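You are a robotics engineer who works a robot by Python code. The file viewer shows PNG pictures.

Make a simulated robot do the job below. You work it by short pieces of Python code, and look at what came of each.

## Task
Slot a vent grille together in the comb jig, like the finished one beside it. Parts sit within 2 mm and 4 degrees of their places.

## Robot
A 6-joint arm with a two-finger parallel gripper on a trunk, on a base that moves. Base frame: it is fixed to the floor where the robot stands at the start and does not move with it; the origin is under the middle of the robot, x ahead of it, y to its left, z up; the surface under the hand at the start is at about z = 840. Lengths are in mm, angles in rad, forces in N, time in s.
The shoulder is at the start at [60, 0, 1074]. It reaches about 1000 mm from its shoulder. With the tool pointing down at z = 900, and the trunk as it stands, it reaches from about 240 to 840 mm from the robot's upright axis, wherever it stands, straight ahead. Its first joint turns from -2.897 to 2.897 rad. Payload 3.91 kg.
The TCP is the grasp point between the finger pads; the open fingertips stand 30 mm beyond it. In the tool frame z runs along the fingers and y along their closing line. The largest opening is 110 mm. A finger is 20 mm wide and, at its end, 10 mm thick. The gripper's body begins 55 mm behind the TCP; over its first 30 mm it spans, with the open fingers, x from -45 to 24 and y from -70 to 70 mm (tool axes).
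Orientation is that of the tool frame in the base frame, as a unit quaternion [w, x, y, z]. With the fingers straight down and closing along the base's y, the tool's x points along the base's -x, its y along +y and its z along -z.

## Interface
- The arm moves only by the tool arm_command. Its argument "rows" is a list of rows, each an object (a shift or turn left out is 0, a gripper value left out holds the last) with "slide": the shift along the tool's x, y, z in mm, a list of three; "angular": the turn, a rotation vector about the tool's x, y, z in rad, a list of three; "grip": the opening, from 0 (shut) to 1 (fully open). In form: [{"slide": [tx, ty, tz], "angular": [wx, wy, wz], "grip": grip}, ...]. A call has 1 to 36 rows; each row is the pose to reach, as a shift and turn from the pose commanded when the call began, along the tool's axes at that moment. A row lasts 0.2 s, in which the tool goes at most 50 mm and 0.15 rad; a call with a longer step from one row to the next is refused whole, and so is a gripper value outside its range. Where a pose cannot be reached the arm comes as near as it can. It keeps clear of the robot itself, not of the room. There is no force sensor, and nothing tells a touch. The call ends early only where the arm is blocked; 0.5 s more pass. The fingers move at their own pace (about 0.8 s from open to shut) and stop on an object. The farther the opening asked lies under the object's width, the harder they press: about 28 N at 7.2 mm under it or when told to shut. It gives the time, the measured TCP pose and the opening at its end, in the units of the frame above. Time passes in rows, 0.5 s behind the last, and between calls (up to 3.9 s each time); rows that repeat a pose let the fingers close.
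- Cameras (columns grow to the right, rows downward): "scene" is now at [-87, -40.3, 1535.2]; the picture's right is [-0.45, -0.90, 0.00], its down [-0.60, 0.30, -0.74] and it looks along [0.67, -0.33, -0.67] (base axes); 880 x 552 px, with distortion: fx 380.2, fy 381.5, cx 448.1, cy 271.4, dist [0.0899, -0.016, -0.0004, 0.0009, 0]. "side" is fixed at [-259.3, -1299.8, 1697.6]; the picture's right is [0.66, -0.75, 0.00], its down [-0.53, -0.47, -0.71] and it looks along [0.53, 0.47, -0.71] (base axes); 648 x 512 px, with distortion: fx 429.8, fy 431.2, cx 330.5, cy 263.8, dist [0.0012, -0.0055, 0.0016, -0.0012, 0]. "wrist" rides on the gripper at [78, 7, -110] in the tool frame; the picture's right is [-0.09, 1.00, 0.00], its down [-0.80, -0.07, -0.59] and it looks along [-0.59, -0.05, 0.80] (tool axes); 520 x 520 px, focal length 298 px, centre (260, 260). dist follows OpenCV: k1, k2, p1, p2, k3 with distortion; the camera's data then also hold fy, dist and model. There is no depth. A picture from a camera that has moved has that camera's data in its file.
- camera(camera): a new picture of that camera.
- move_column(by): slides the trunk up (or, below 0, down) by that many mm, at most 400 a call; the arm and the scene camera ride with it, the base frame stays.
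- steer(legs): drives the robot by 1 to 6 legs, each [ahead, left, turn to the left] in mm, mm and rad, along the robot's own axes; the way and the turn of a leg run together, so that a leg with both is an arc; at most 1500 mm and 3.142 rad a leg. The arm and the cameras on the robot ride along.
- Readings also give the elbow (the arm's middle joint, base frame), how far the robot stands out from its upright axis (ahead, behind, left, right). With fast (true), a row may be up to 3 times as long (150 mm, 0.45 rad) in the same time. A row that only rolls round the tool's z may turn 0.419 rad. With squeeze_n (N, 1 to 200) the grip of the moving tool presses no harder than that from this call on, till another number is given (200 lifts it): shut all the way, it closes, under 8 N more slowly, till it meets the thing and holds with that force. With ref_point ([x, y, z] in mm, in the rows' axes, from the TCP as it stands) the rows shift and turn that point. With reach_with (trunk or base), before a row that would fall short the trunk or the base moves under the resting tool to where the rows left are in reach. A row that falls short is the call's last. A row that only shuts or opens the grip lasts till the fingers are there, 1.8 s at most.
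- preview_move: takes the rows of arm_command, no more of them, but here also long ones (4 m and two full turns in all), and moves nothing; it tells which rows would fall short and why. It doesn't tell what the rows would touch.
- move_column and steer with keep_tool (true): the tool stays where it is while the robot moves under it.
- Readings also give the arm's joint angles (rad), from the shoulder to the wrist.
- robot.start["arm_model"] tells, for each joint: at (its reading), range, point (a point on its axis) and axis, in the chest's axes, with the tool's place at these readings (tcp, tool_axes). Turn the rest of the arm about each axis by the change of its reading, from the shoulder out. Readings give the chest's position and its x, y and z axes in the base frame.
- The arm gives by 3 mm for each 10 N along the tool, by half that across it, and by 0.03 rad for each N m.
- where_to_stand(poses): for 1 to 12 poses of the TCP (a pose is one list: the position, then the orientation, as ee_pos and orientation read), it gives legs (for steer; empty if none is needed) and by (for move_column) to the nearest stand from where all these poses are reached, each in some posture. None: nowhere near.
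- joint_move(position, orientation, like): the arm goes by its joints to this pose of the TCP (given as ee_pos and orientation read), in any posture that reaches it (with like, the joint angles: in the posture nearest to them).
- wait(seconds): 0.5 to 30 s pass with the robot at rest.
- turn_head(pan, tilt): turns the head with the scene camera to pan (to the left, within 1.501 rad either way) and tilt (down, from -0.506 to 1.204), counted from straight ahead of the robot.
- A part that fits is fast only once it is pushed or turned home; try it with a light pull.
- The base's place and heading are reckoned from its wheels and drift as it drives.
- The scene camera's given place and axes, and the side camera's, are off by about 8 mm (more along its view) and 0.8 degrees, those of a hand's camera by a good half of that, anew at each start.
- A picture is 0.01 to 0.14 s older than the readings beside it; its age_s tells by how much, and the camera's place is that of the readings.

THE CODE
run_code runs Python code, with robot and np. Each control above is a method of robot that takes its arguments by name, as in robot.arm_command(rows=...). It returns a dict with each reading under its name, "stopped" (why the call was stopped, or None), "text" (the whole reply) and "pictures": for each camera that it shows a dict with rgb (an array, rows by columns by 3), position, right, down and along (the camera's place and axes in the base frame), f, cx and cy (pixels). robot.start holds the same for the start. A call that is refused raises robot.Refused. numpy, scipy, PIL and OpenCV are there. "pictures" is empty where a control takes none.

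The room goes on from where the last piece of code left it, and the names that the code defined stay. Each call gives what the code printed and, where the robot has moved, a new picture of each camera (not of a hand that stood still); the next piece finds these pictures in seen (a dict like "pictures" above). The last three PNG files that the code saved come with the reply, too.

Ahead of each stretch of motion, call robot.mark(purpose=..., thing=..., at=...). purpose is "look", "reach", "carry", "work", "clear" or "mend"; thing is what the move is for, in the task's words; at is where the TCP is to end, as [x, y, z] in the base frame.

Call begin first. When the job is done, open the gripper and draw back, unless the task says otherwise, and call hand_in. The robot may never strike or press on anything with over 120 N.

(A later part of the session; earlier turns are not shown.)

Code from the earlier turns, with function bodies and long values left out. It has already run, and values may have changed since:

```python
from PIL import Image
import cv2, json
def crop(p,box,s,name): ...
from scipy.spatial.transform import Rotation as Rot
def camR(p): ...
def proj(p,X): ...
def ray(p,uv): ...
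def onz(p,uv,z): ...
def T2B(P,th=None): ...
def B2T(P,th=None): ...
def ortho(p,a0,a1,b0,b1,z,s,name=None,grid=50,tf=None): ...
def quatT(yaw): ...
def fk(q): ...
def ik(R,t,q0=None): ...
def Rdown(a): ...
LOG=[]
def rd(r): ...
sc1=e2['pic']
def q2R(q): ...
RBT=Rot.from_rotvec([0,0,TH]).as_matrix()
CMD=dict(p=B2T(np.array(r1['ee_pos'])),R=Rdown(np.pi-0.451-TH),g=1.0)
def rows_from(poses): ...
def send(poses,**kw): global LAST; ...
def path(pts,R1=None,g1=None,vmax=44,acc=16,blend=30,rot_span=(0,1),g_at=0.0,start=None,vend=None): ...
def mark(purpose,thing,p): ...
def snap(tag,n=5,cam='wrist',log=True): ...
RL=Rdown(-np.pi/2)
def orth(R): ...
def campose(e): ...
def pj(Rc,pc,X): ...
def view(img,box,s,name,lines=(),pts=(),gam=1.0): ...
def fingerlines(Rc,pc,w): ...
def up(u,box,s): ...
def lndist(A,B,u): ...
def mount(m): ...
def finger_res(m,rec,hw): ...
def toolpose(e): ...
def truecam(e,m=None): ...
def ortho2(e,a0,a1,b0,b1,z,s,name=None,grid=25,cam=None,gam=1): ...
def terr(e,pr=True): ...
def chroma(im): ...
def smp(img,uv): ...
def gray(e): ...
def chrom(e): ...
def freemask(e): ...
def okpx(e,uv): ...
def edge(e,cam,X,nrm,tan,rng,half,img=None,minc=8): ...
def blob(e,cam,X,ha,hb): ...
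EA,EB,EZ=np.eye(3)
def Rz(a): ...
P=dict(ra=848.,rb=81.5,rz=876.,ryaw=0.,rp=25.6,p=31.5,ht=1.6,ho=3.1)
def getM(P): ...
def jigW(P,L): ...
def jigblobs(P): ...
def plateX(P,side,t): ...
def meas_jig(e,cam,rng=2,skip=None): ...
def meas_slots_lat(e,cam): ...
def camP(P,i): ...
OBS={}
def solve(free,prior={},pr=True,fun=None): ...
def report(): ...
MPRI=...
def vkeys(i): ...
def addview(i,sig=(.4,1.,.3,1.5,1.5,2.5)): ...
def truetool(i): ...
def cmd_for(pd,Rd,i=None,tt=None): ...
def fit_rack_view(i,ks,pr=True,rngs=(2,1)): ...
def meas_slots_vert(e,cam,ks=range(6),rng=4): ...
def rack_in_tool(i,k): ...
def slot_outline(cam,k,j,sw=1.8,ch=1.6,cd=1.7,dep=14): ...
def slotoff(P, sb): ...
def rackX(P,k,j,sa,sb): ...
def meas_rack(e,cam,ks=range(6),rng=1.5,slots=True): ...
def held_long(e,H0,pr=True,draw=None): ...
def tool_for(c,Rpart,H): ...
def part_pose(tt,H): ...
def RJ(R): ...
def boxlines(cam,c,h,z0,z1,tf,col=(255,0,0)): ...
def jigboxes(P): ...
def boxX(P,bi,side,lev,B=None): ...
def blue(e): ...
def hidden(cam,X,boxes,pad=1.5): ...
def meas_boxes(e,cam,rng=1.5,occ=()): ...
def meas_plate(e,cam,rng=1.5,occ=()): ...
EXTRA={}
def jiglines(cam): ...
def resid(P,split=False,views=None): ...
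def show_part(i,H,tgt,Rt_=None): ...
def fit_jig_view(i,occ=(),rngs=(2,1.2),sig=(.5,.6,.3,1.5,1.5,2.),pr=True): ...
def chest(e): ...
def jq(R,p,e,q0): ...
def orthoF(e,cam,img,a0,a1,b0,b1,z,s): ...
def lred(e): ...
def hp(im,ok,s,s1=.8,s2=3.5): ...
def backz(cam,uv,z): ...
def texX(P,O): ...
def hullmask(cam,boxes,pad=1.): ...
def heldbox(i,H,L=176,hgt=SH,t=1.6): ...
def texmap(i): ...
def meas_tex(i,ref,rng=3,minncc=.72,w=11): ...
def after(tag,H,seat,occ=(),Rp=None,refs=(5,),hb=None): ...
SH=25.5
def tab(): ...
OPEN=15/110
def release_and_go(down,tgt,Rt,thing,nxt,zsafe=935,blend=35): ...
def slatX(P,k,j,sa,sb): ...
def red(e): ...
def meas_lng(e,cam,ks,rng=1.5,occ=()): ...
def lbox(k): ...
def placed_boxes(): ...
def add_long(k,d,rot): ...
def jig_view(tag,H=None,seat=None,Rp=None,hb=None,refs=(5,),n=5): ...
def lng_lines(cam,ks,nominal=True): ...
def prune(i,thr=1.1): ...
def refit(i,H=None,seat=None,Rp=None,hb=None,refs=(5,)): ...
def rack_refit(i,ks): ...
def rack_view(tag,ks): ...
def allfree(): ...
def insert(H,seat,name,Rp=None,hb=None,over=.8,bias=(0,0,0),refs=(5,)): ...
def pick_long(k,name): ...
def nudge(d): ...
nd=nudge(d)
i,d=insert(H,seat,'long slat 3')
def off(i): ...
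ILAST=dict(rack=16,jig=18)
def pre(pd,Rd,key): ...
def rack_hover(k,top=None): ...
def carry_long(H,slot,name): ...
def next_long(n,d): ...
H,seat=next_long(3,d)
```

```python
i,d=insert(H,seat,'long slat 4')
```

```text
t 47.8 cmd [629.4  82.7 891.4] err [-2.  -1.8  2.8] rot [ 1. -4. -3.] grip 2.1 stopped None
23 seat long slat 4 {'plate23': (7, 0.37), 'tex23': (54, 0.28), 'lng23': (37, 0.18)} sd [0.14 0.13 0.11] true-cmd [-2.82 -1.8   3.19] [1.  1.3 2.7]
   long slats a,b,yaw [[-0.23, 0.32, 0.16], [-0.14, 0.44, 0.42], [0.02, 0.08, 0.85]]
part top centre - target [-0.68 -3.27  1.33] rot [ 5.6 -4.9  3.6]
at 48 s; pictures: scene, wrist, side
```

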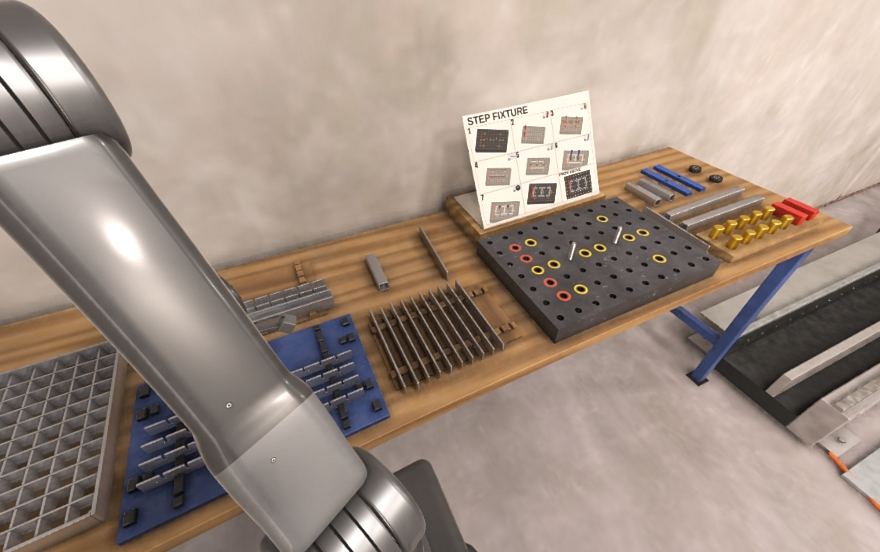

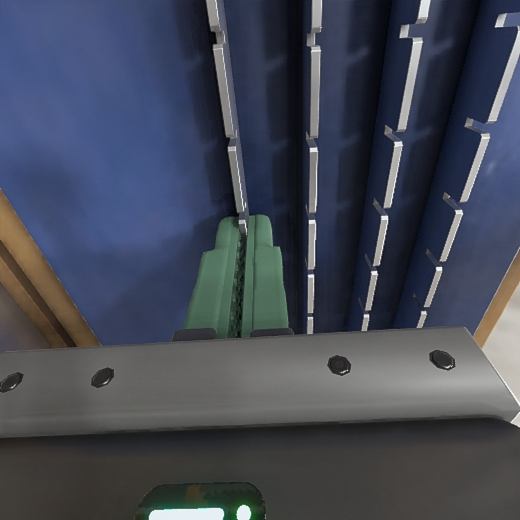

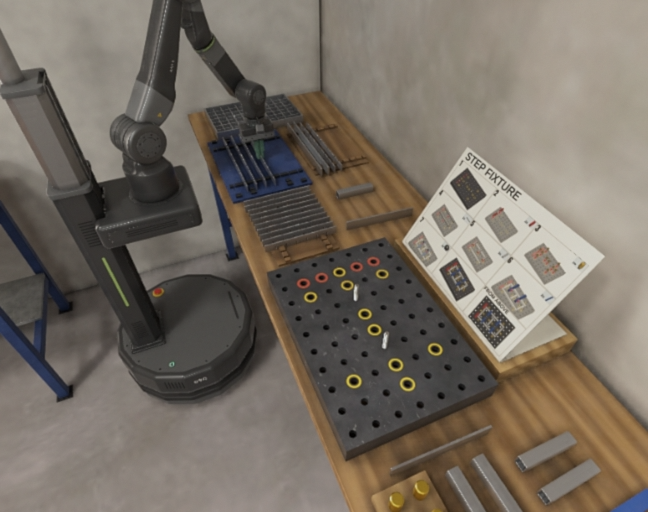

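```python
np.set_printoptions(linewidth=200,suppress=True)
prev=None; IDX=[0,1,3,4,5,6]
for i,e in enumerate(LOG):
    if i<2: continue
    q0=np.array(e['r']['joint angles']); qc=jq(e['cmd']['R'],e['cmd']['p'],e,q0); qa=jq(*truetool(i),e,q0); e['qc'],e['qa']=qc,qa
    print('%2d %-18s'%(i,e['tag']),'err',(1000*(qa-qc))[IDX].round(1),' moved',None if prev is None else (1000*(qc-prev))[IDX].round(1),' read-true',(1000*(q0-qa))[IDX].round(0)); prev=qc
```

```text
2 rack hi            err [-0.2 -2.8  5.7 -0.8  5.6 -2.3]  moved None  read-true [ 0. -7.  6. -1. -2.  2.]
 3 rack lo            err [ 1.7 -1.3  3.6 -0.7  7.6 -4. ]  moved [  -9.6   70.3   82.7    0.  -152.9    9.6]  read-true [-1. -7.  7. -1. -5.  1.]
 4 grip L1            err [ 2.  -5.1  7.5  5.6  2.1 -4.5]  moved [ -1.7  43.9  17.9   1.5 -71.1   7.8]  read-true [ 0. -7.  7. -2. -6.  1.]
 5 jig hi L1          err [ -2.1 -12.4   3.7  -4.1  13.2   4.2]  moved [-340.5 -912.  1519.6    9.  -602.3  330.8]  read-true [ 1. -1. -3. -3.  1.  3.]
 6 jig lo L1          err [ 2.1 -0.6  2.7  1.8  0.7 -4. ]  moved [  -3.9  212.    38.6   12.5 -253.6   -8.8]  read-true [-3. -3.  1. -8. -1. 12.]
 7 seat L1            err [-1.1 -1.5 -0.1 -0.3  8.8 -1.1]  moved [ -4.3  48.3  10.4  -4.8 -58.7   9.2]  read-true [ 1. -3.  1. -4. -4.  5.]
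 8 press L1           err [  0.6 -15.5   1.8   1.4  16.7  -4.9]  moved [  2.   13.4   1.3   0.8 -14.7  -2.9]  read-true [ 1. -1. -1. -6.  0.  8.]
 9 pull L1            err [  3.7  -0.3  -0.2   9.3   5.4 -14.9]  moved [ -0.  -22.   -1.1  -1.2  23.1   1.2]  read-true [-1. -5.  0. -6.  0. 10.]
10 press2 L1          err [  1.  -28.8   0.5   2.2  31.8  -5.8]  moved [ -1.1  35.8   1.2   1.9 -36.9  -0.9]  read-true [ 0. -0. -1. -8. -1.  9.]
11 pull2 L1           err [ 0.2 -1.2  2.9  6.3  1.5 -8.7]  moved [ -0.  -34.   -1.5  -1.9  35.4   2. ]  read-true [ 3. -6.  2. -3.  3.  4.]
12 hover L2           err [ 2.6  2.  -5.6  4.1  8.5 -7.5]  moved [  338.7   554.8 -1428.6   -17.3   874.5  -320.2]  read-true [-0. -7.  6. -1. -5.  0.]
13 grip long slat 2   err [ 2.8 -5.3  6.7  2.8 -3.6 -9. ]  moved [ -1.7  33.5  16.1  -4.7 -48.3   4.4]  read-true [-1. -9.  8. -1. -8.  3.]
14 hover long slat 2  err [ -1.4  -9.3   2.3   9.1  11.3 -10.7]  moved [-284.4 -615.1 1324.4    2.3 -707.2  282.7]  read-true [-0. -2.  4. -5. -8.  9.]
15 seat long slat 2   err [ -2.  -13.3   1.7  15.4  15.5 -18.4]  moved [  3.4  66.9   5.8  -6.7 -74.6   4.3]  read-true [-1. -1.  1. -7. -4. 10.]
16 hover L3           err [-0.7  1.5 -3.9  5.8  6.3 -4.8]  moved [  271.8   454.2 -1213.3     5.7   761.5  -279.5]  read-true [-2. -4.  2. -3. -2.  2.]
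17 grip long slat 3   err [-0.  -4.1  9.3  0.6 -9.1 -4. ]  moved [  3.1  37.8  10.4  -3.  -49.8  -1.4]  read-true [ 0. -8.  9. -2. -7.  2.]
18 hover long slat 3  err [-4.2 -8.   9.1 -2.   6.1  1.9]  moved [-228.9 -515.5 1111.4   -1.3 -594.5  232.1]  read-true [-1. -4.  1. -3.  0.  6.]
19 seat long slat 3   err [ -3.2 -11.5   8.   -1.3  11.9  -2.9]  moved [  3.5  56.4  -1.2   5.7 -58.8  -7.3]  read-true [-0. -0.  1. -4. -3.  9.]
20 hover L4           err [-0.4  3.4 -1.8 -0.5  6.6 -5.2]  moved [ 215.4  365.6 -999.3   -4.5  636.  -214.7]  read-true [-0. -6.  4. -2. -5.  4.]
21 grip long slat 4   err [-1.8 -1.7  0.2 -1.9  8.6  2.2]  moved [ -0.3  39.4   4.5   6.5 -48.1  -0.1]  read-true [-1. -6.  6. -1. -4.  1.]
22 hover long slat 4  err [-6.7 -2.6  0.3 -2.6 10.   9.8]  moved [-181.1 -431.4  898.     0.8 -465.2  178.3]  read-true [-1.  0.  3. -3. -8.  7.]
23 seat long slat 4   err [  2.  -11.5   7.7   3.    4.5  -7.3]  moved [  3.2  44.6  13.8   0.5 -59.   -8.7]  read-true [-1. -1. -0. -5. -2.  7.]
at 48 s; pictures: none, as the robot has not moved
```

```python
def adjust(H,seat,name,Rp=None,hb=None,gain=(.6,.9),over=.8,refs=(5,),lift=1.5,purpose='mend'):
    i=len(LOG)-1; c,R=part_pose(truetool(i),H); d=c-seat
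    pd,Rd=tool_for(seat,RJ(RL) if Rp is None else Rp,H); pc_,Rc_=cmd_for(pd,Rd)
    Rc_=Rot.from_rotvec(.6*Rot.from_matrix(Rc_@CMD['R'].T).as_rotvec()).as_matrix()@CMD['R']
    p1=CMD['p']+[-gain[0]*d[0],-gain[1]*d[1],0]
    mark(purpose,name,p1)
    r=send([((p1+CMD['p'])/2+[0,0,lift],Rc_,None),(p1+[0,0,lift],Rc_,None),(p1,Rc_,None)]); assert not r['stopped']
    i=jig_view('adj '+name,H,seat,Rp,hb,refs); c,R=part_pose(truetool(i),H)
    return i,c-seat
i,d=adjust(H,seat,'long slat 4',lift=1.2)
```

```text
t 48.7 cmd [629.8  85.6 891.4] err [-3.1 -0.7  1.7] rot [ 1. -2.  2.] grip 2.1 stopped None
24 adj long slat 4 {'plate24': (7, 0.46), 'tex24': (70, 0.26), 'lng24': (37, 0.19)} sd [0.14 0.13 0.1 ] true-cmd [-3.3  -0.79  2.24] [-0.6 -1.3  4.8]
   long slats a,b,yaw [[-0.18, 0.31, 0.31], [-0.15, 0.46, 0.38], [-0.01, 0.04, 0.68]]
part top centre - target [-0.76  0.6   0.38] rot [ 0.6 -4.6  3.5]
at 49 s; pictures: scene, wrist, side
```

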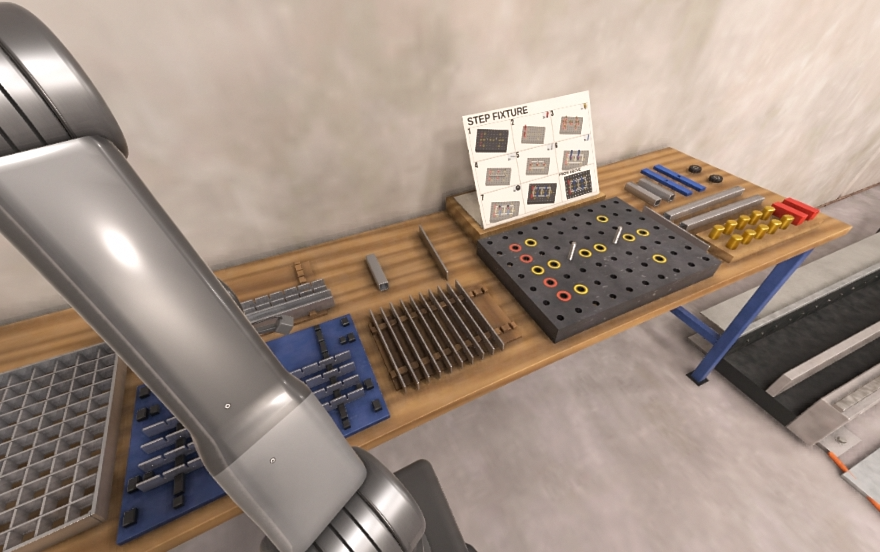

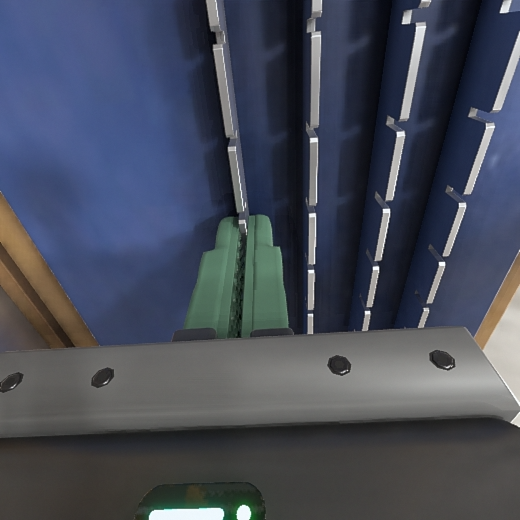

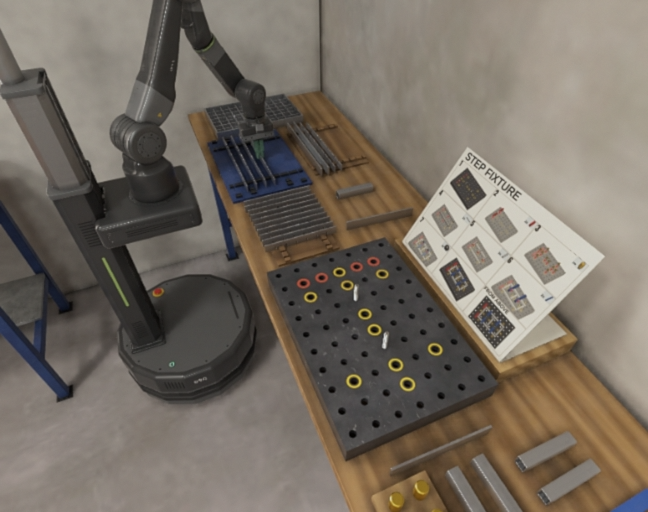

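```python
def path(pts,R1=None,g1=None,vmax=44,acc=16,blend=30,rot_span=(0,1),g_at=0.0,start=None,dec=3.):
    p0,R0=(CMD['p'],CMD['R']) if start is None else start
    R1=R0 if R1 is None else R1
    Q=[np.array(p0,float)]+[np.array(p,float) for p in pts]
    bl=blend if np.ndim(blend) else [blend]*len(Q)
    D=[Q[0]]
    for i in range(1,len(Q)-1):
        u=Q[i-1]-Q[i]; v=Q[i+1]-Q[i]; lu,lv=np.linalg.norm(u),np.linalg.norm(v)
        d1=min(bl[i-1],lu*(1 if i==1 else .5)); d2=min(bl[i-1],lv*(1 if i==len(Q)-2 else .5))
        A=Q[i]+u/lu*d1; B=Q[i]+v/lv*d2
        for t in np.linspace(0,1,15): D.append((1-t)**2*A+2*t*(1-t)*Q[i]+t*t*B)
    D.append(Q[-1]); D=np.array(D); s=np.r_[0,np.cumsum(np.linalg.norm(np.diff(D,axis=0),axis=1))]; L=max(s[-1],1e-6)
    rv=Rot.from_matrix(R1@R0.T).as_rotvec()
    for n in range(1,200):
        k=np.arange(n); w=np.minimum(np.minimum((k+1)*acc,dec*(n-k)**1.5),vmax).astype(float)
        if w.sum()<L: continue
        f=np.cumsum(w)/w.sum(); fr=np.clip((f-rot_span[0])/(rot_span[1]-rot_span[0]),0,1)
        if np.max(np.diff(np.r_[0,fr]))*np.linalg.norm(rv)<=0.145: break
    return [(np.array([np.interp(fi*L,s,D[:,j]) for j in range(3)]),Rot.from_rotvec(rv*ri).as_matrix()@R0,g1 if (g1 is not None and fi>=g_at) else None) for fi,ri in zip(f,fr)]
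HIST=dict(rack=[12,16,20],jig=[14,18,22])
def meanoff(key):
    o=[off(i) for i in HIST[key][-4:]]; return np.mean([a for a,b in o],0),Rot.from_matrix([b for a,b in o]).mean().as_matrix()
def pre(pd,Rd,key):
    dp,dR=meanoff(key); return pd-dp,dR.T@Rd
def cmd_mix(pd,Rd,key,rho=(.9,.6,.9),rr=.5):
    dp,dR=off(len(LOG)-1); mp,mR=meanoff(key); dp=mp+np.array(rho)*(dp-mp)
    dR=Rot.from_rotvec(rr*Rot.from_matrix(dR@mR.T).as_rotvec()).as_matrix()@mR
    return pd-dp,dR.T@Rd
def pick_long(k,name):
    pd=rackX(P,k,0,0,0)+[0,0,13.3]; pc_,Rc_=cmd_mix(pd,Rz(P['ryaw']/1000)@RL,'rack')
    mark('reach',name,pc_)
    r=send(path([pc_],Rc_,acc=10,dec=5)+[(pc_,Rc_,0.0)])
    assert 1<r['grip_width']<4 and not r['stopped']
    i=rack_view('grip '+name,range(k) if k>0 else [0]); H0=rack_in_tool(i,k); H=held_long(LOG[i],H0); H[1]=.15; H[3]=0.
    return H
def carry_long(H,slot,name):
    seat=jigW(P,[(slot-2.5)*P['p'],0,P['pz']+SH]); pd,Rd=pre(*tool_for(seat+[0,0,16],RJ(RL),H),'jig'); p0=CMD['p'].copy()
    mark('carry',name,pd)
    r=send(path([[p0[0],p0[1],952],[pd[0],pd[1],952],pd],Rd,blend=30,acc=13,rot_span=(.15,.8)))
    assert not r['stopped']
    i=jig_view('hover '+name,H,seat); HIST['jig'].append(i)
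    return seat,i
def next_long(n,d):
    add_long(n-1,d,0); k=5-n
    release_and_go(np.zeros(3),*rack_hover(k),'long slat %d'%n,'long slat %d'%(n+1),zsafe=940)
    i=rack_view('hover L%d'%(n+1),range(k+1)); HIST['rack'].append(i); print(rack_in_tool(i,k).round(2))
    assert abs(rack_in_tool(i,k)[1])<4
    H=pick_long(k,'long slat %d'%(n+1))
    seat,i=carry_long(H,n,'long slat %d'%(n+1)); held_long(LOG[i],H)
    return H,seat
H,seat=next_long(4,d)
```

```text
t 49.4 cmd [629.8  85.6 891.4] err [-3.4 -0.7  0.2] rot [-3.  3.  4.] grip 15.5 stopped None
t 52.0 cmd [873.4  82.7 915.6] err [-1.7 -2.4 -0.4] rot [-4.  5. -2.] grip 15.5 stopped None
25 hover L5 n 24 rms 0.15 true-cmd [-2.7  -0.75  1.01] [-2.9  7.6 -1.4]
[-1.09 -2.22 43.54 -5.67  4.37]
t 53.9 cmd [875.4  83.3 885.5] err [-2.3 -0.5 -1. ] rot [-0.  2.  2.] grip 2.4 stopped None
26 grip long slat 5 n 15 rms 0.18 true-cmd [-3.05 -0.5  -0.65] [0.3 5.  4.3]
held [ 0.12  0.11 11.67  2.49 -1.8 ] n 18 res [ 0.2  0.2  0.2  0.2  0.2 -0.1]
t 56.5 cmd [662.4  83.5 903. ] err [-2.4 -0.4 -0.5] rot [-5.  2.  3.] grip 2.4 stopped None
27 hover long slat 5 {'plate27': (8, 0.14), 'lng27': (42, 0.16)} sd [0.18 0.22 0.13] true-cmd [-2.95 -0.03  1.43] [-3.   3.9  6.3]
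   long slats a,b,yaw [[0.13, 0.18, -0.11], [0.21, 0.34, 0.23], [0.34, -0.13, 0.85], [-0.02, 0.22, -0.02]]
part top centre - target [ 0.21 -0.21 15.72] rot [-0.5 -2.1  3.9]
held [ 0.15  0.18 11.8   1.28 -1.47] n 18 res [ 0.3  0.3  0.3  0.3  0.1 -0.1]
at 57 s; pictures: scene, wrist, side
```

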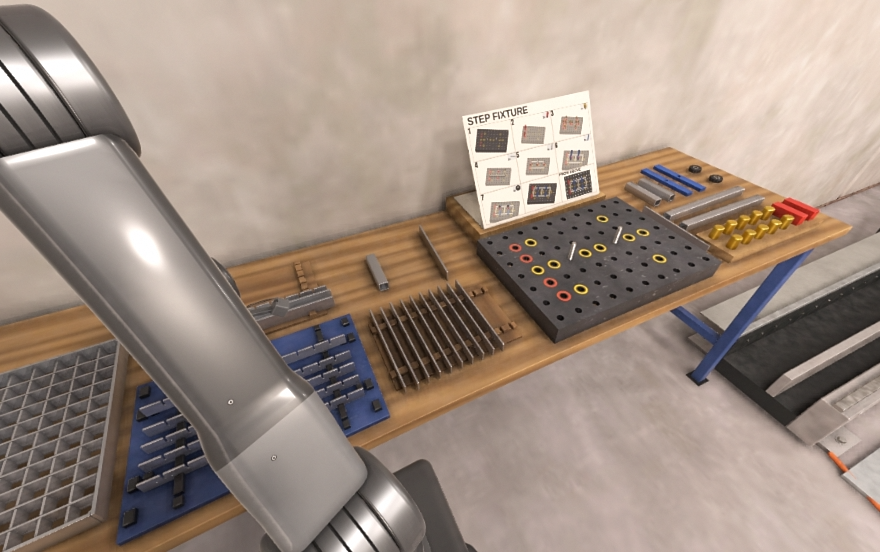

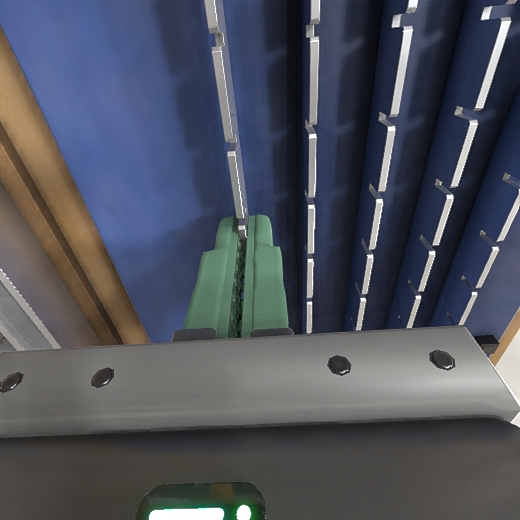

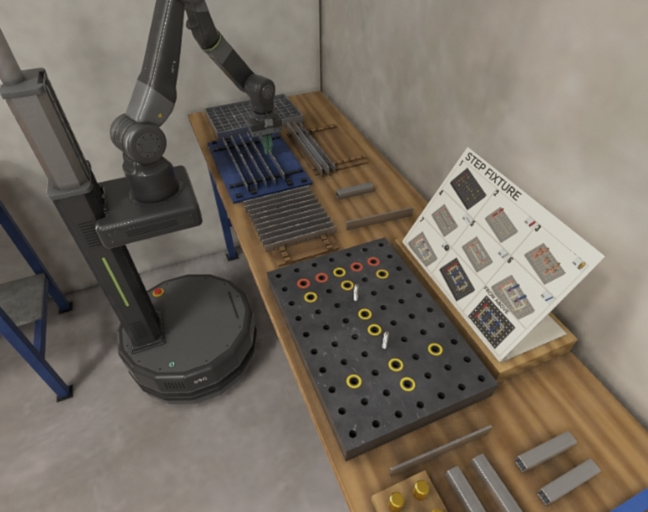

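```python
def insert(H,seat,name,Rp=None,hb=None,over=1.,refs=(5,1),key='jig'):
    pd,Rd=tool_for(seat,RJ(RL) if Rp is None else Rp,H); pc_,Rc_=cmd_mix(pd,Rd,key); h=CMD['p'][2]-pc_[2]
    mark('carry',name,pc_)
    zs=[h-3,h-9,h*.25,0.5,-over] if h>18 else [h-1.5,h*.6,h*.25,-over]
    r=send([(pc_+[0,0,z],Rc_,None) for z in zs]); assert not r['stopped']
    i=jig_view('seat '+name,H,seat,Rp,hb,refs); c,R=part_pose(truetool(i),H)
    return i,c-seat
i,d=insert(H,seat,'long slat 5')
```

```text
t 57.6 cmd [662.3  83.6 886.3] err [-3.3 -1.6  3.5] rot [-3.  4.  3.] grip 2.4 stopped None
28 seat long slat 5 {'plate28': (7, 0.23), 'tex28': (59, 0.27), 'lng28': (34, 0.17)} sd [0.14 0.12 0.12] true-cmd [-2.73 -0.97  2.91] [-3.1  5.2  4.8]
   long slats a,b,yaw [[0.16, 0.1, -0.13], [0.25, 0.33, 0.6], [0.37, -0.07, 1.63], [0.02, 0.28, 0.66]]
part top centre - target [ 0.23 -1.01  0.46] rot [-0.4  0.5 -0.1]
at 58 s; pictures: scene, wrist, side
```

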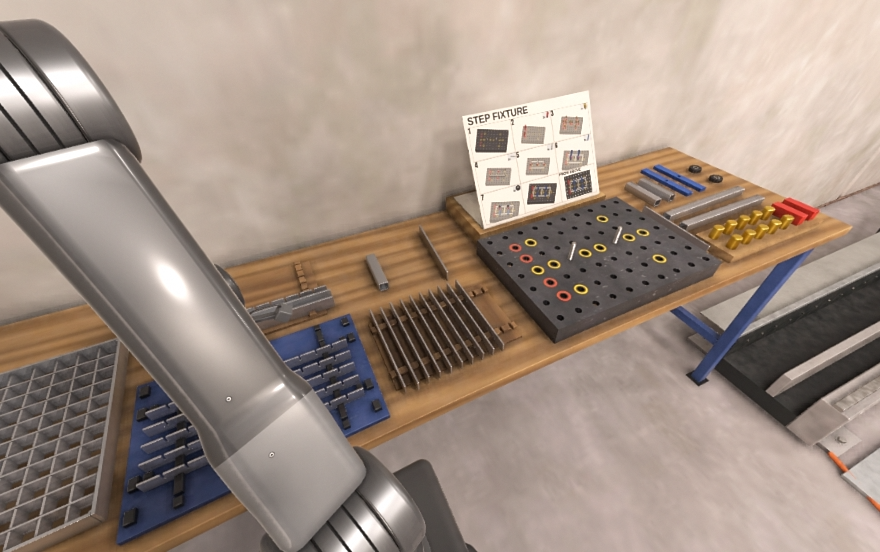

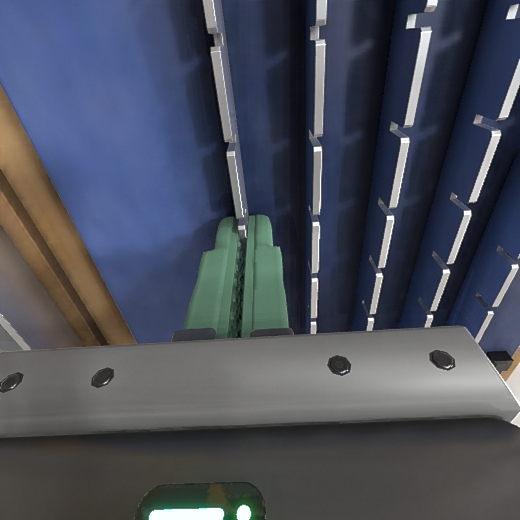

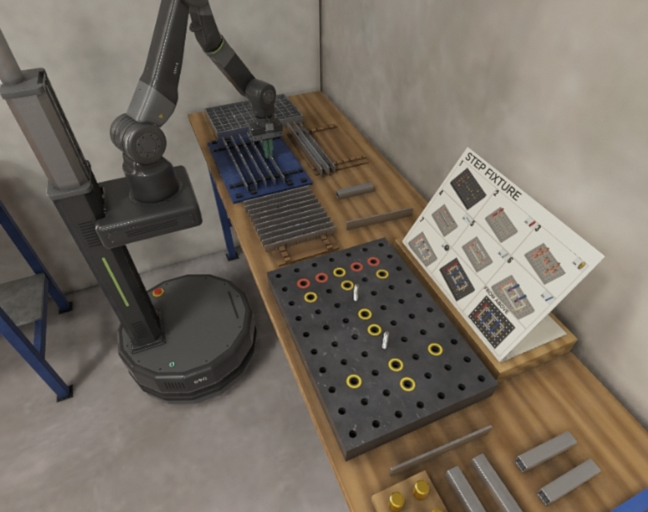

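```python
P.update(fz=6.5,ft=2.55,fl=181.,fda1=0.,fda2=0.,fdb1=0.,fdb2=0.)
def rfrX(P,k,s,sa,sb=0):
    k,s,sa,sb=np.broadcast_arrays(*map(np.asarray,(k,s,sa,sb)))
    return np.stack([k*P['rp']+sa*P['ft']+np.where(k==-1,P['fda1'],P['fda2']),s+sb*P['fl']+np.where(k==-1,P['fdb1'],P['fdb2']),0*s+P['fz']],-1)@Rz(P['ryaw']/1000).T+[P['ra'],P['rb'],P['rz']]
EXTRA['rfr']=lambda P,O:rfrX(P,*O[:,:4].T)
def meas_rfr(e,cam,ks=(-1,-2),rng=1.5):
    O=[]
    for k in ks:
        for s in np.arange(-160,161,32.):
            for sa in(-1,1):
                m=edge(e,cam,rfrX(P,k,s,sa),sa*EA,EB,rng,8)
                if m: O.append((k,s,sa,0,*m[0],*m[1]))
        for sb in(-1,1):
            m=edge(e,cam,rfrX(P,k,0,0,sb),sb*EB,EA,rng+1.5,1.2,minc=4)
            if m: O.append((k,0,0,sb,*m[0],*m[1]))
    return np.array(O).reshape(-1,8)
for it in range(2):
    for i in(1,2,12,16,20,21,25,26): OBS[i]['rfr']=meas_rfr(LOG[i],camP(P,i),rng=1.5)
    MPRI.update(fda1=(0,.5),fda2=(0,.5),fdb1=(0,.5),fdb2=(0,.5))
    solve('fz ft fl fda1 fda2 fdb1 fdb2'.split(),MPRI,fun=lambda Q:resid(Q,views=[1,2,12,16,20,21,25,26]))
print({k:(len(v),round(float(np.sqrt(np.mean((v*.4)**2))),2)) for k,v in resid(P,True).items() if k.startswith('rfr')})
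def rack_refit(i,ks,fs=(-1,-2)):
    e=LOG[i]; fun=lambda Q:resid(Q,views=[i])
    for rng in(2.5,1.2,.8):
        OBS[i]={'rack':meas_rack(e,camP(P,i),ks,rng),'rfr':meas_rfr(e,camP(P,i),fs,rng)}
        solve(vkeys(i),MPRI,False,fun=fun); prune(i); solve(vkeys(i),MPRI,False,fun=fun)
    Rt,pt=truetool(i); v=resid(P,views=[i])*.4
    print(i,e['tag'],'n',len(v),'rms',np.sqrt(np.mean(v**2)).round(2),'true-cmd',(pt-e['cmd']['p']).round(2),(1000*Rot.from_matrix(Rt@e['cmd']['R'].T).as_rotvec()).round(1))
def release_and_go(nd,tgt,Rt,thing,nxt,zsafe=935,blend=35,g=None,g2=None,via=()):
    p1=CMD['p']+nd; R1=CMD['R']
    mark('clear',thing,p1)
    ps=([(p1+[0,0,1.2],R1,None),(p1,R1,None)] if np.abs(nd).max()>0 else [])+[(p1,R1,g or OPEN)]
    r=send(ps)
    mark('reach',nxt,tgt)
    return send(path([[p1[0],p1[1],zsafe],*via,[tgt[0],tgt[1],max(zsafe+8,tgt[2]+15)],tgt],Rt,g2,g_at=.3,blend=blend,rot_span=(.12,.88),dec=4))
add_long(4,[0,0,0],0); MPRI['lb4']=(0,.8)
release_and_go(np.array([0,1.,0]),*rack_hover(0,top=P['rz']+3),'long slat 5','long slat 6',zsafe=940,g=12/110)
i=rack_view('hover L6',range(1)); HIST['rack'].append(i); print(rack_in_tool(i,0).round(2))
```

```text
fz 6.96±0.08, ft 2.32±0.02, fl 180.38±0.37, fda1 0.10±0.05, fda2 0.08±0.06, fdb1 -0.10±0.41, fdb2 0.06±0.32
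fz 6.94±0.08, ft 2.32±0.02, fl 180.41±0.37, fda1 0.09±0.05, fda2 0.09±0.06, fdb1 -0.09±0.41, fdb2 0.09±0.32
{'rfr1': (43, 0.29), 'rfr2': (29, 0.15), 'rfr12': (6, 0.17), 'rfr16': (14, 0.22), 'rfr20': (18, 0.37), 'rfr21': (12, 0.38), 'rfr25': (20, 0.39), 'rfr26': (16, 0.49)}
t 58.7 cmd [662.3  84.6 886.3] err [-2.5  0.1  1. ] rot [-4.  2.  3.] grip 12.5 stopped None
t 61.0 cmd [848.   83.  918.2] err [-2.4 -2.6 -1.6] rot [1. 4. 1.] grip 12.5 stopped None
29 hover L6 n 28 rms 0.22 true-cmd [-3.35 -3.19 -0.18] [1.3 7.2 0.2]
[-3.07 -2.28 44.97 -2.6  -0.92]
at 61 s; pictures: scene, wrist, side
```

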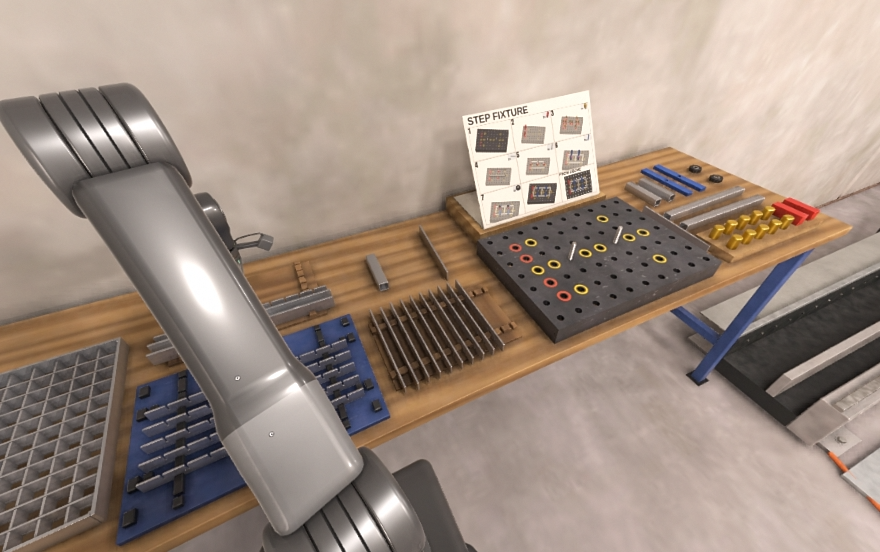

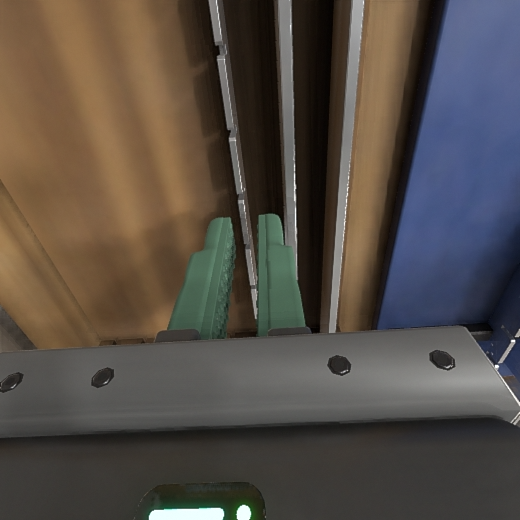

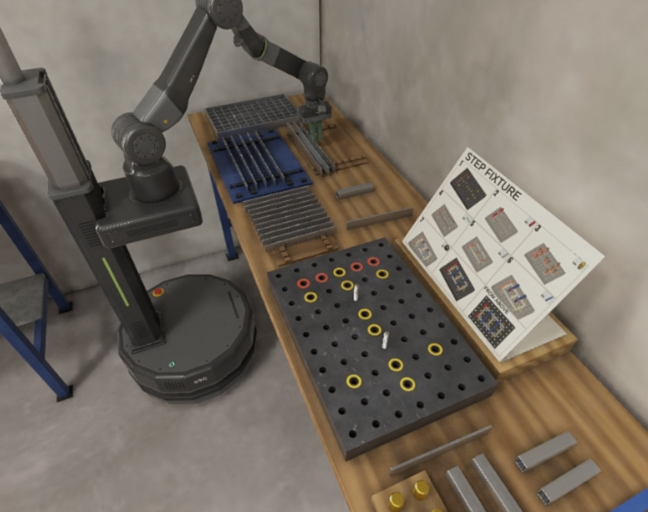

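```python
H=pick_long(0,'long slat 6')
seat,i=carry_long(H,5,'long slat 6'); H2=held_long(LOG[i],H)
```

```text
t 62.5 cmd [850.1  85.1 886.6] err [-3.2 -0.7 -1.7] rot [ 1.  7. -0.] grip 2.5 stopped None
30 grip long slat 6 n 23 rms 0.31 true-cmd [-3.02  0.02 -0.27] [ 2.  10.5 -1.1]
held [ 2.22  0.1  13.15 -1.79 -1.84] n 19 res [ 0.1  0.2  0.1  0.2  0.6 -0.1]
t 64.9 cmd [694.3  85.5 904.6] err [-2.4 -2.   1.4] rot [ 0.  5. -1.] grip 2.4 stopped None
31 hover long slat 6 {'plate31': (9, 0.13), 'lng31': (44, 0.14)} sd [0.15 0.24 0.14] true-cmd [-2.48 -2.09  1.29] [0.5 5.9 1.2]
   long slats a,b,yaw [[-0.0, 0.1, -0.0], [0.21, 0.37, -0.14], [0.28, -0.13, -0.14], [-0.09, 0.2, -0.19], [0.1, -0.18, -0.18]]
part top centre - target [ 0.6  -2.18 15.64] rot [ 3.1  0.5 -2.2]
held [ 2.18  0.18 12.65  1.32 -1.75] n 19 res [ 0.3  0.4  0.3 -0.2  0.  -0.1]
at 65 s; pictures: scene, wrist, side
```

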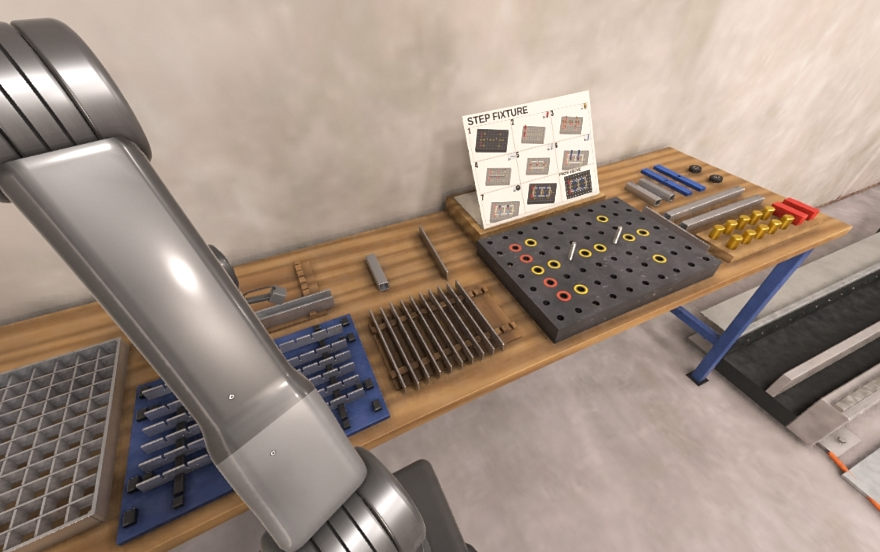

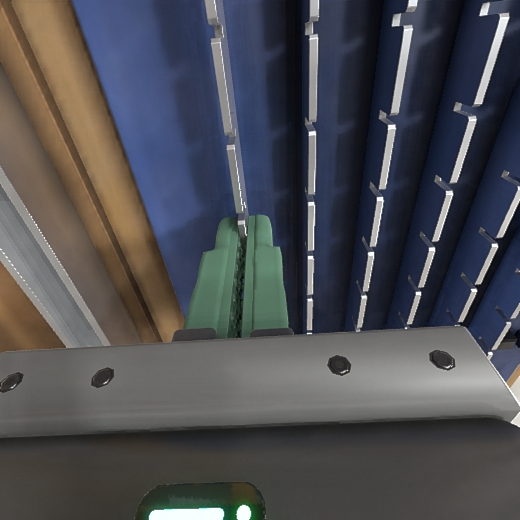

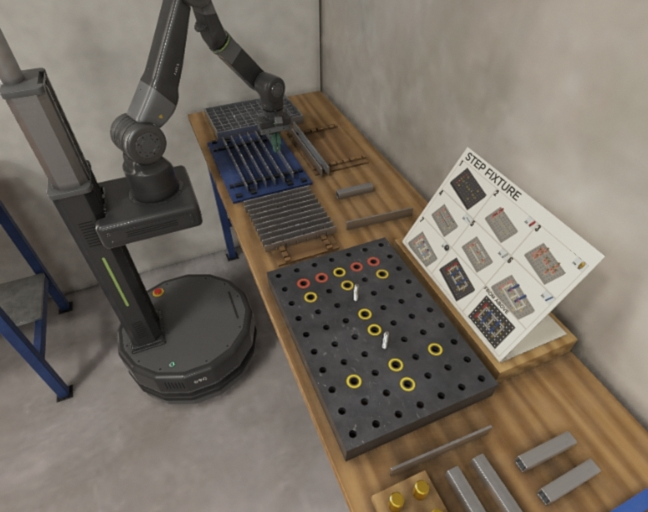

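```python
def cmd_mix(pd,Rd,key,rho=(.9,.3,.9),rr=.5):
    dp,dR=off(len(LOG)-1); mp,mR=meanoff(key); dp=mp+np.array(rho)*(dp-mp)
    dR=Rot.from_rotvec(rr*Rot.from_matrix(dR@mR.T).as_rotvec()).as_matrix()@mR
    return pd-dp,dR.T@Rd
H[2]=12.9; print(meanoff('jig')[0])
i,d=insert(H,seat,'long slat 6')
```

```text
[-3.0032842  -0.36867755  1.35816261]
t 66.1 cmd [693.8  86.5 887.7] err [-1.5 -2.5  1.9] rot [-1.  2.  3.] grip 2.4 stopped None
32 seat long slat 6 {'plate32': (8, 0.1), 'tex32': (10, 0.26), 'lng32': (39, 0.16)} sd [0.14 0.21 0.12] true-cmd [-2.48 -1.62  2.22] [-1.5  6.1  3.3]
   long slats a,b,yaw [[0.0, 0.1, 0.0], [0.19, 0.19, -0.15], [0.25, -0.16, 0.57], [-0.16, 0.24, 0.59], [0.03, -0.1, 0.39]]
part top centre - target [ 0.04 -0.74 -0.07] rot [-0.3  0.4  1.3]
at 66 s; pictures: scene, wrist, side
```

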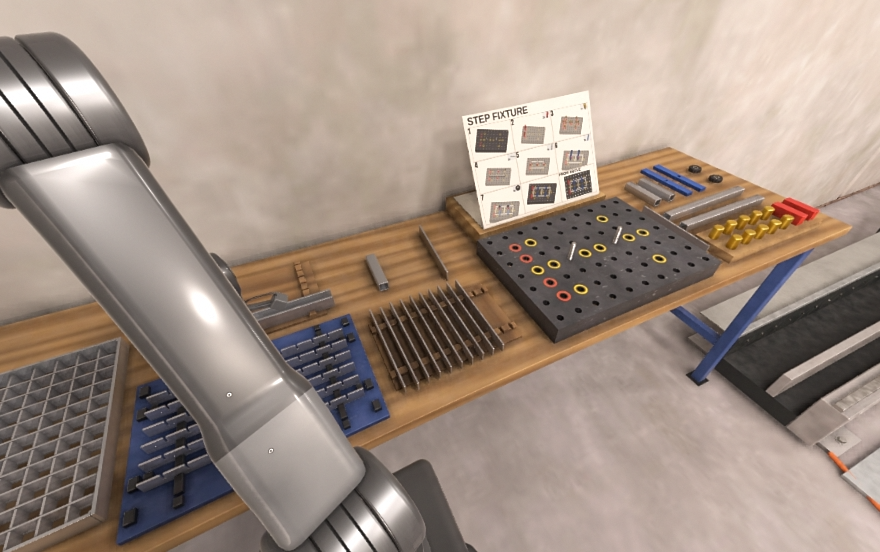

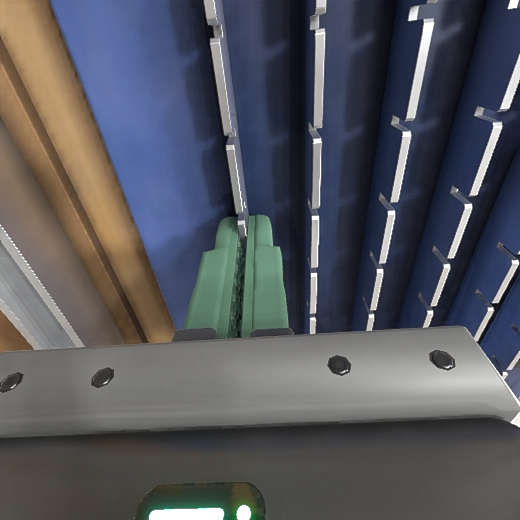

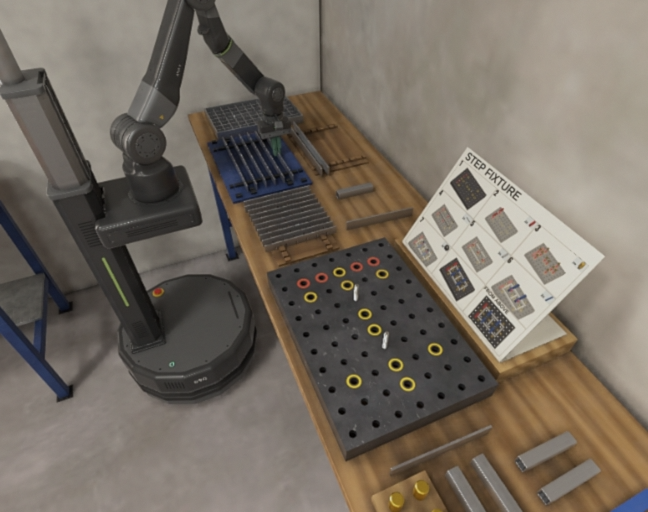

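```python
sE=snap('sc',8,'scene'); sp=sE['pic']
def as_cam(p,Rc,pc):
    q=dict(p); q.update(position=pc,right=Rc[:,0],down=Rc[:,1],along=Rc[:,2],cx=p['cx']-.5,cy=p['cy']-.5); return q
def fixed_cam(p,x):
    Rc=orth(RBT.T@camR(p).T); return as_cam(p,Rc@Rot.from_rotvec(np.array(x[3:6])/1000).as_matrix(),B2T(p['position'])+x[:3])
def ortho3(q,a0,a1,b0,b1,z,s,name=None,grid=25,gam=1,marks=()):
    q=dict(q); q['rgb']=np.clip(255*(q['rgb']/255)**gam,0,255).astype(np.uint8)
    im=ortho(q,a0,a1,b0,b1,z,s,None,grid,tf=lambda X:X)
    for m in marks: cv2.circle(im,(int((b1-m[1])*s),int((a1-m[0])*s)),2,(255,0,0),-1)
    if name: Image.fromarray(im).save(name)
    return im
B=jigboxes(P)[0]; BC=jigW(P,np.c_[(B[:,0]+B[:,1])/2,(B[:,2]+B[:,3])/2,np.full(len(B),P['jz'])])
ortho3(fixed_cam(sc1,np.zeros(6)),450,780,-150,320,P['jz'],3,'a.png',marks=BC)
ortho3(fixed_cam(sp,np.zeros(6)),450,1020,-520,-60,872.3,2.5,'b.png');
```

```text
at 66 s; pictures: a.png, b.png
```

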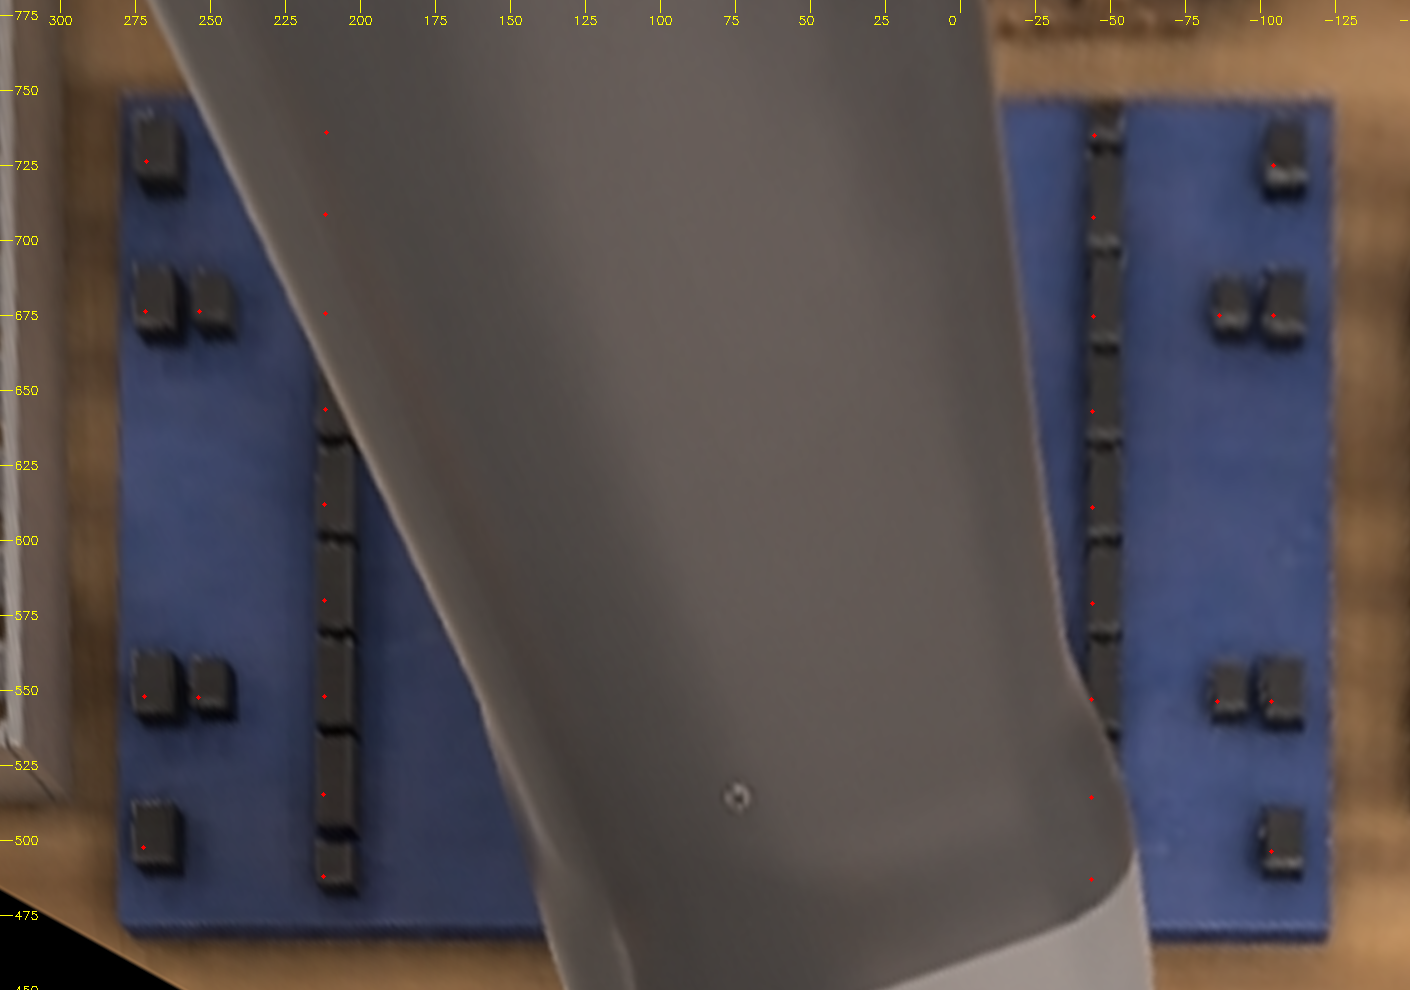

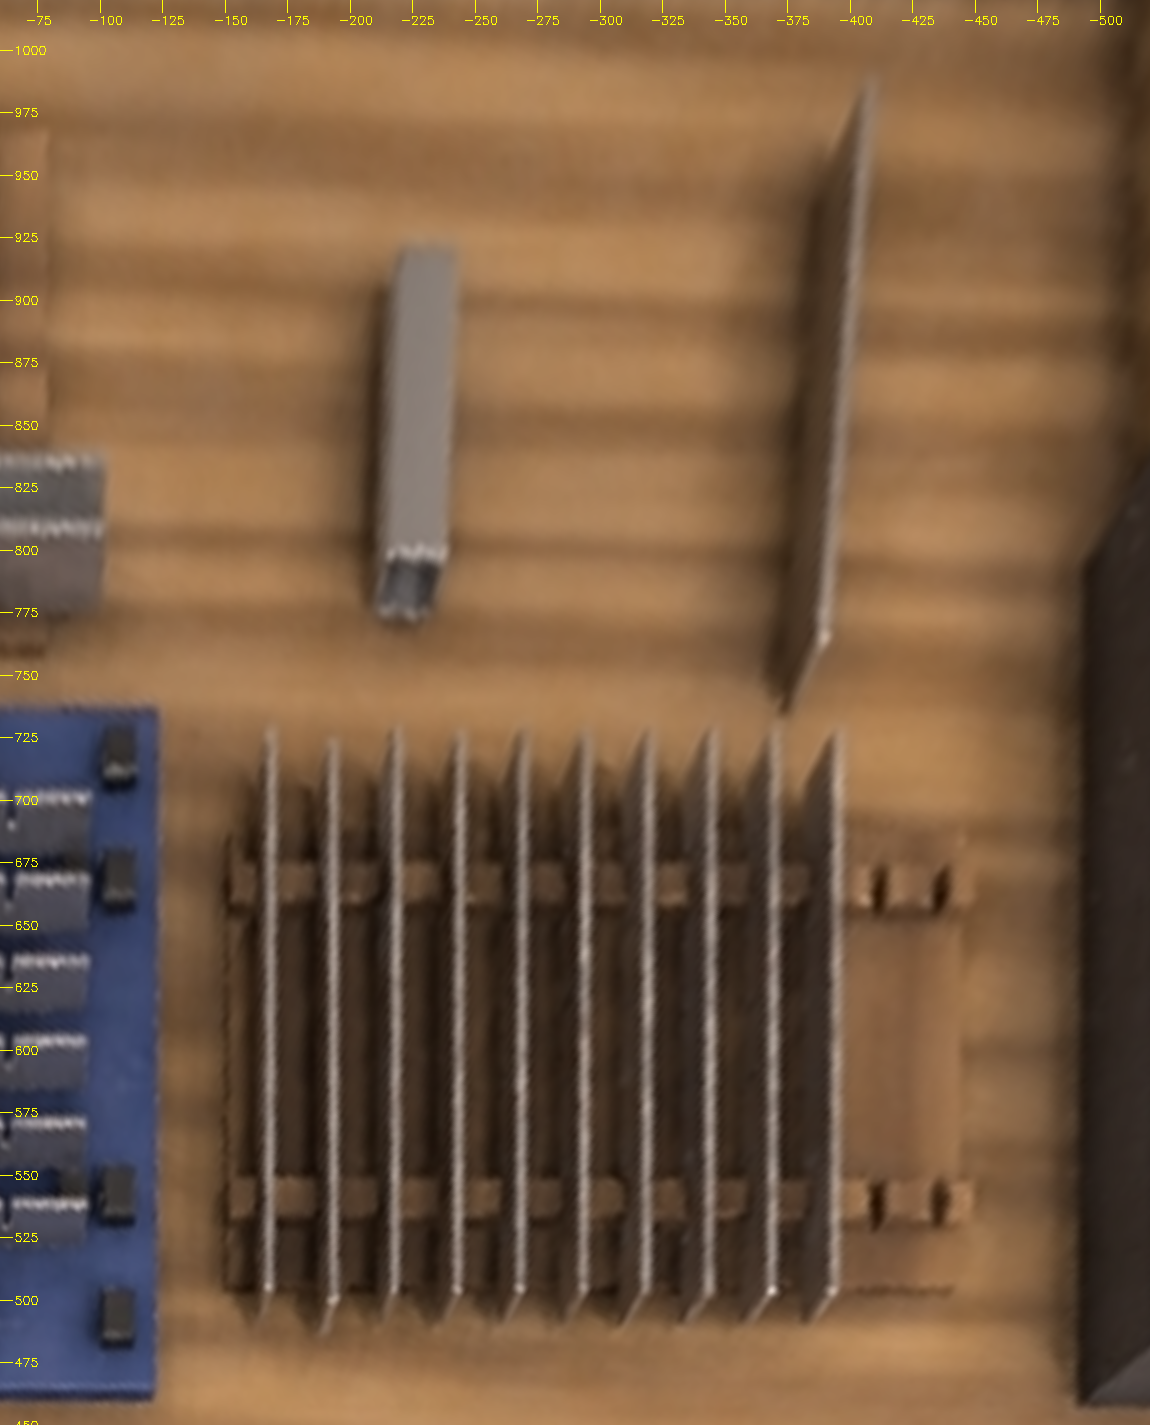

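```python
RX=Rdown(np.pi)
add_long(5,[0,0,0],0); MPRI['lb5']=(0,.8)
tgt,Rt=pre(np.array([835,-391.5,985.]),Rz(-.085)@RX,'rack')
p1=CMD['p']+[0,.7,0]; R1=CMD['R']
mark('clear','long slat 6',p1)
send([(p1+[0,0,1.2],R1,None),(p1,R1,None),(p1,R1,12/110)])
mark('reach','end bar 1',tgt)
ps=path([[p1[0],p1[1],965],tgt],Rt,40/110,g_at=.3,blend=45,rot_span=(.1,.97),dec=6); print(len(ps))
r=send(ps)
e=snap('hover E1'); iE=len(LOG)-1; addview(iE,(.8,.8,.7,1.5,1.5,1.5))
ortho2(e,735,1010,-480,-300,872.3,4.5,'a.png',cam=camP(P,iE));
```

```text
t 67.3 cmd [693.8  87.2 887.7] err [-1.  -1.4 -2.2] rot [-1.  9.  2.] grip 12.7 stopped None
16
t 71.4 cmd [ 836.9 -390.9  985.2] err [-3.8 -2.1  1.3] rot [5. 4. 5.] grip 40.4 stopped None
at 71 s; pictures: scene, wrist, side, a.png
```

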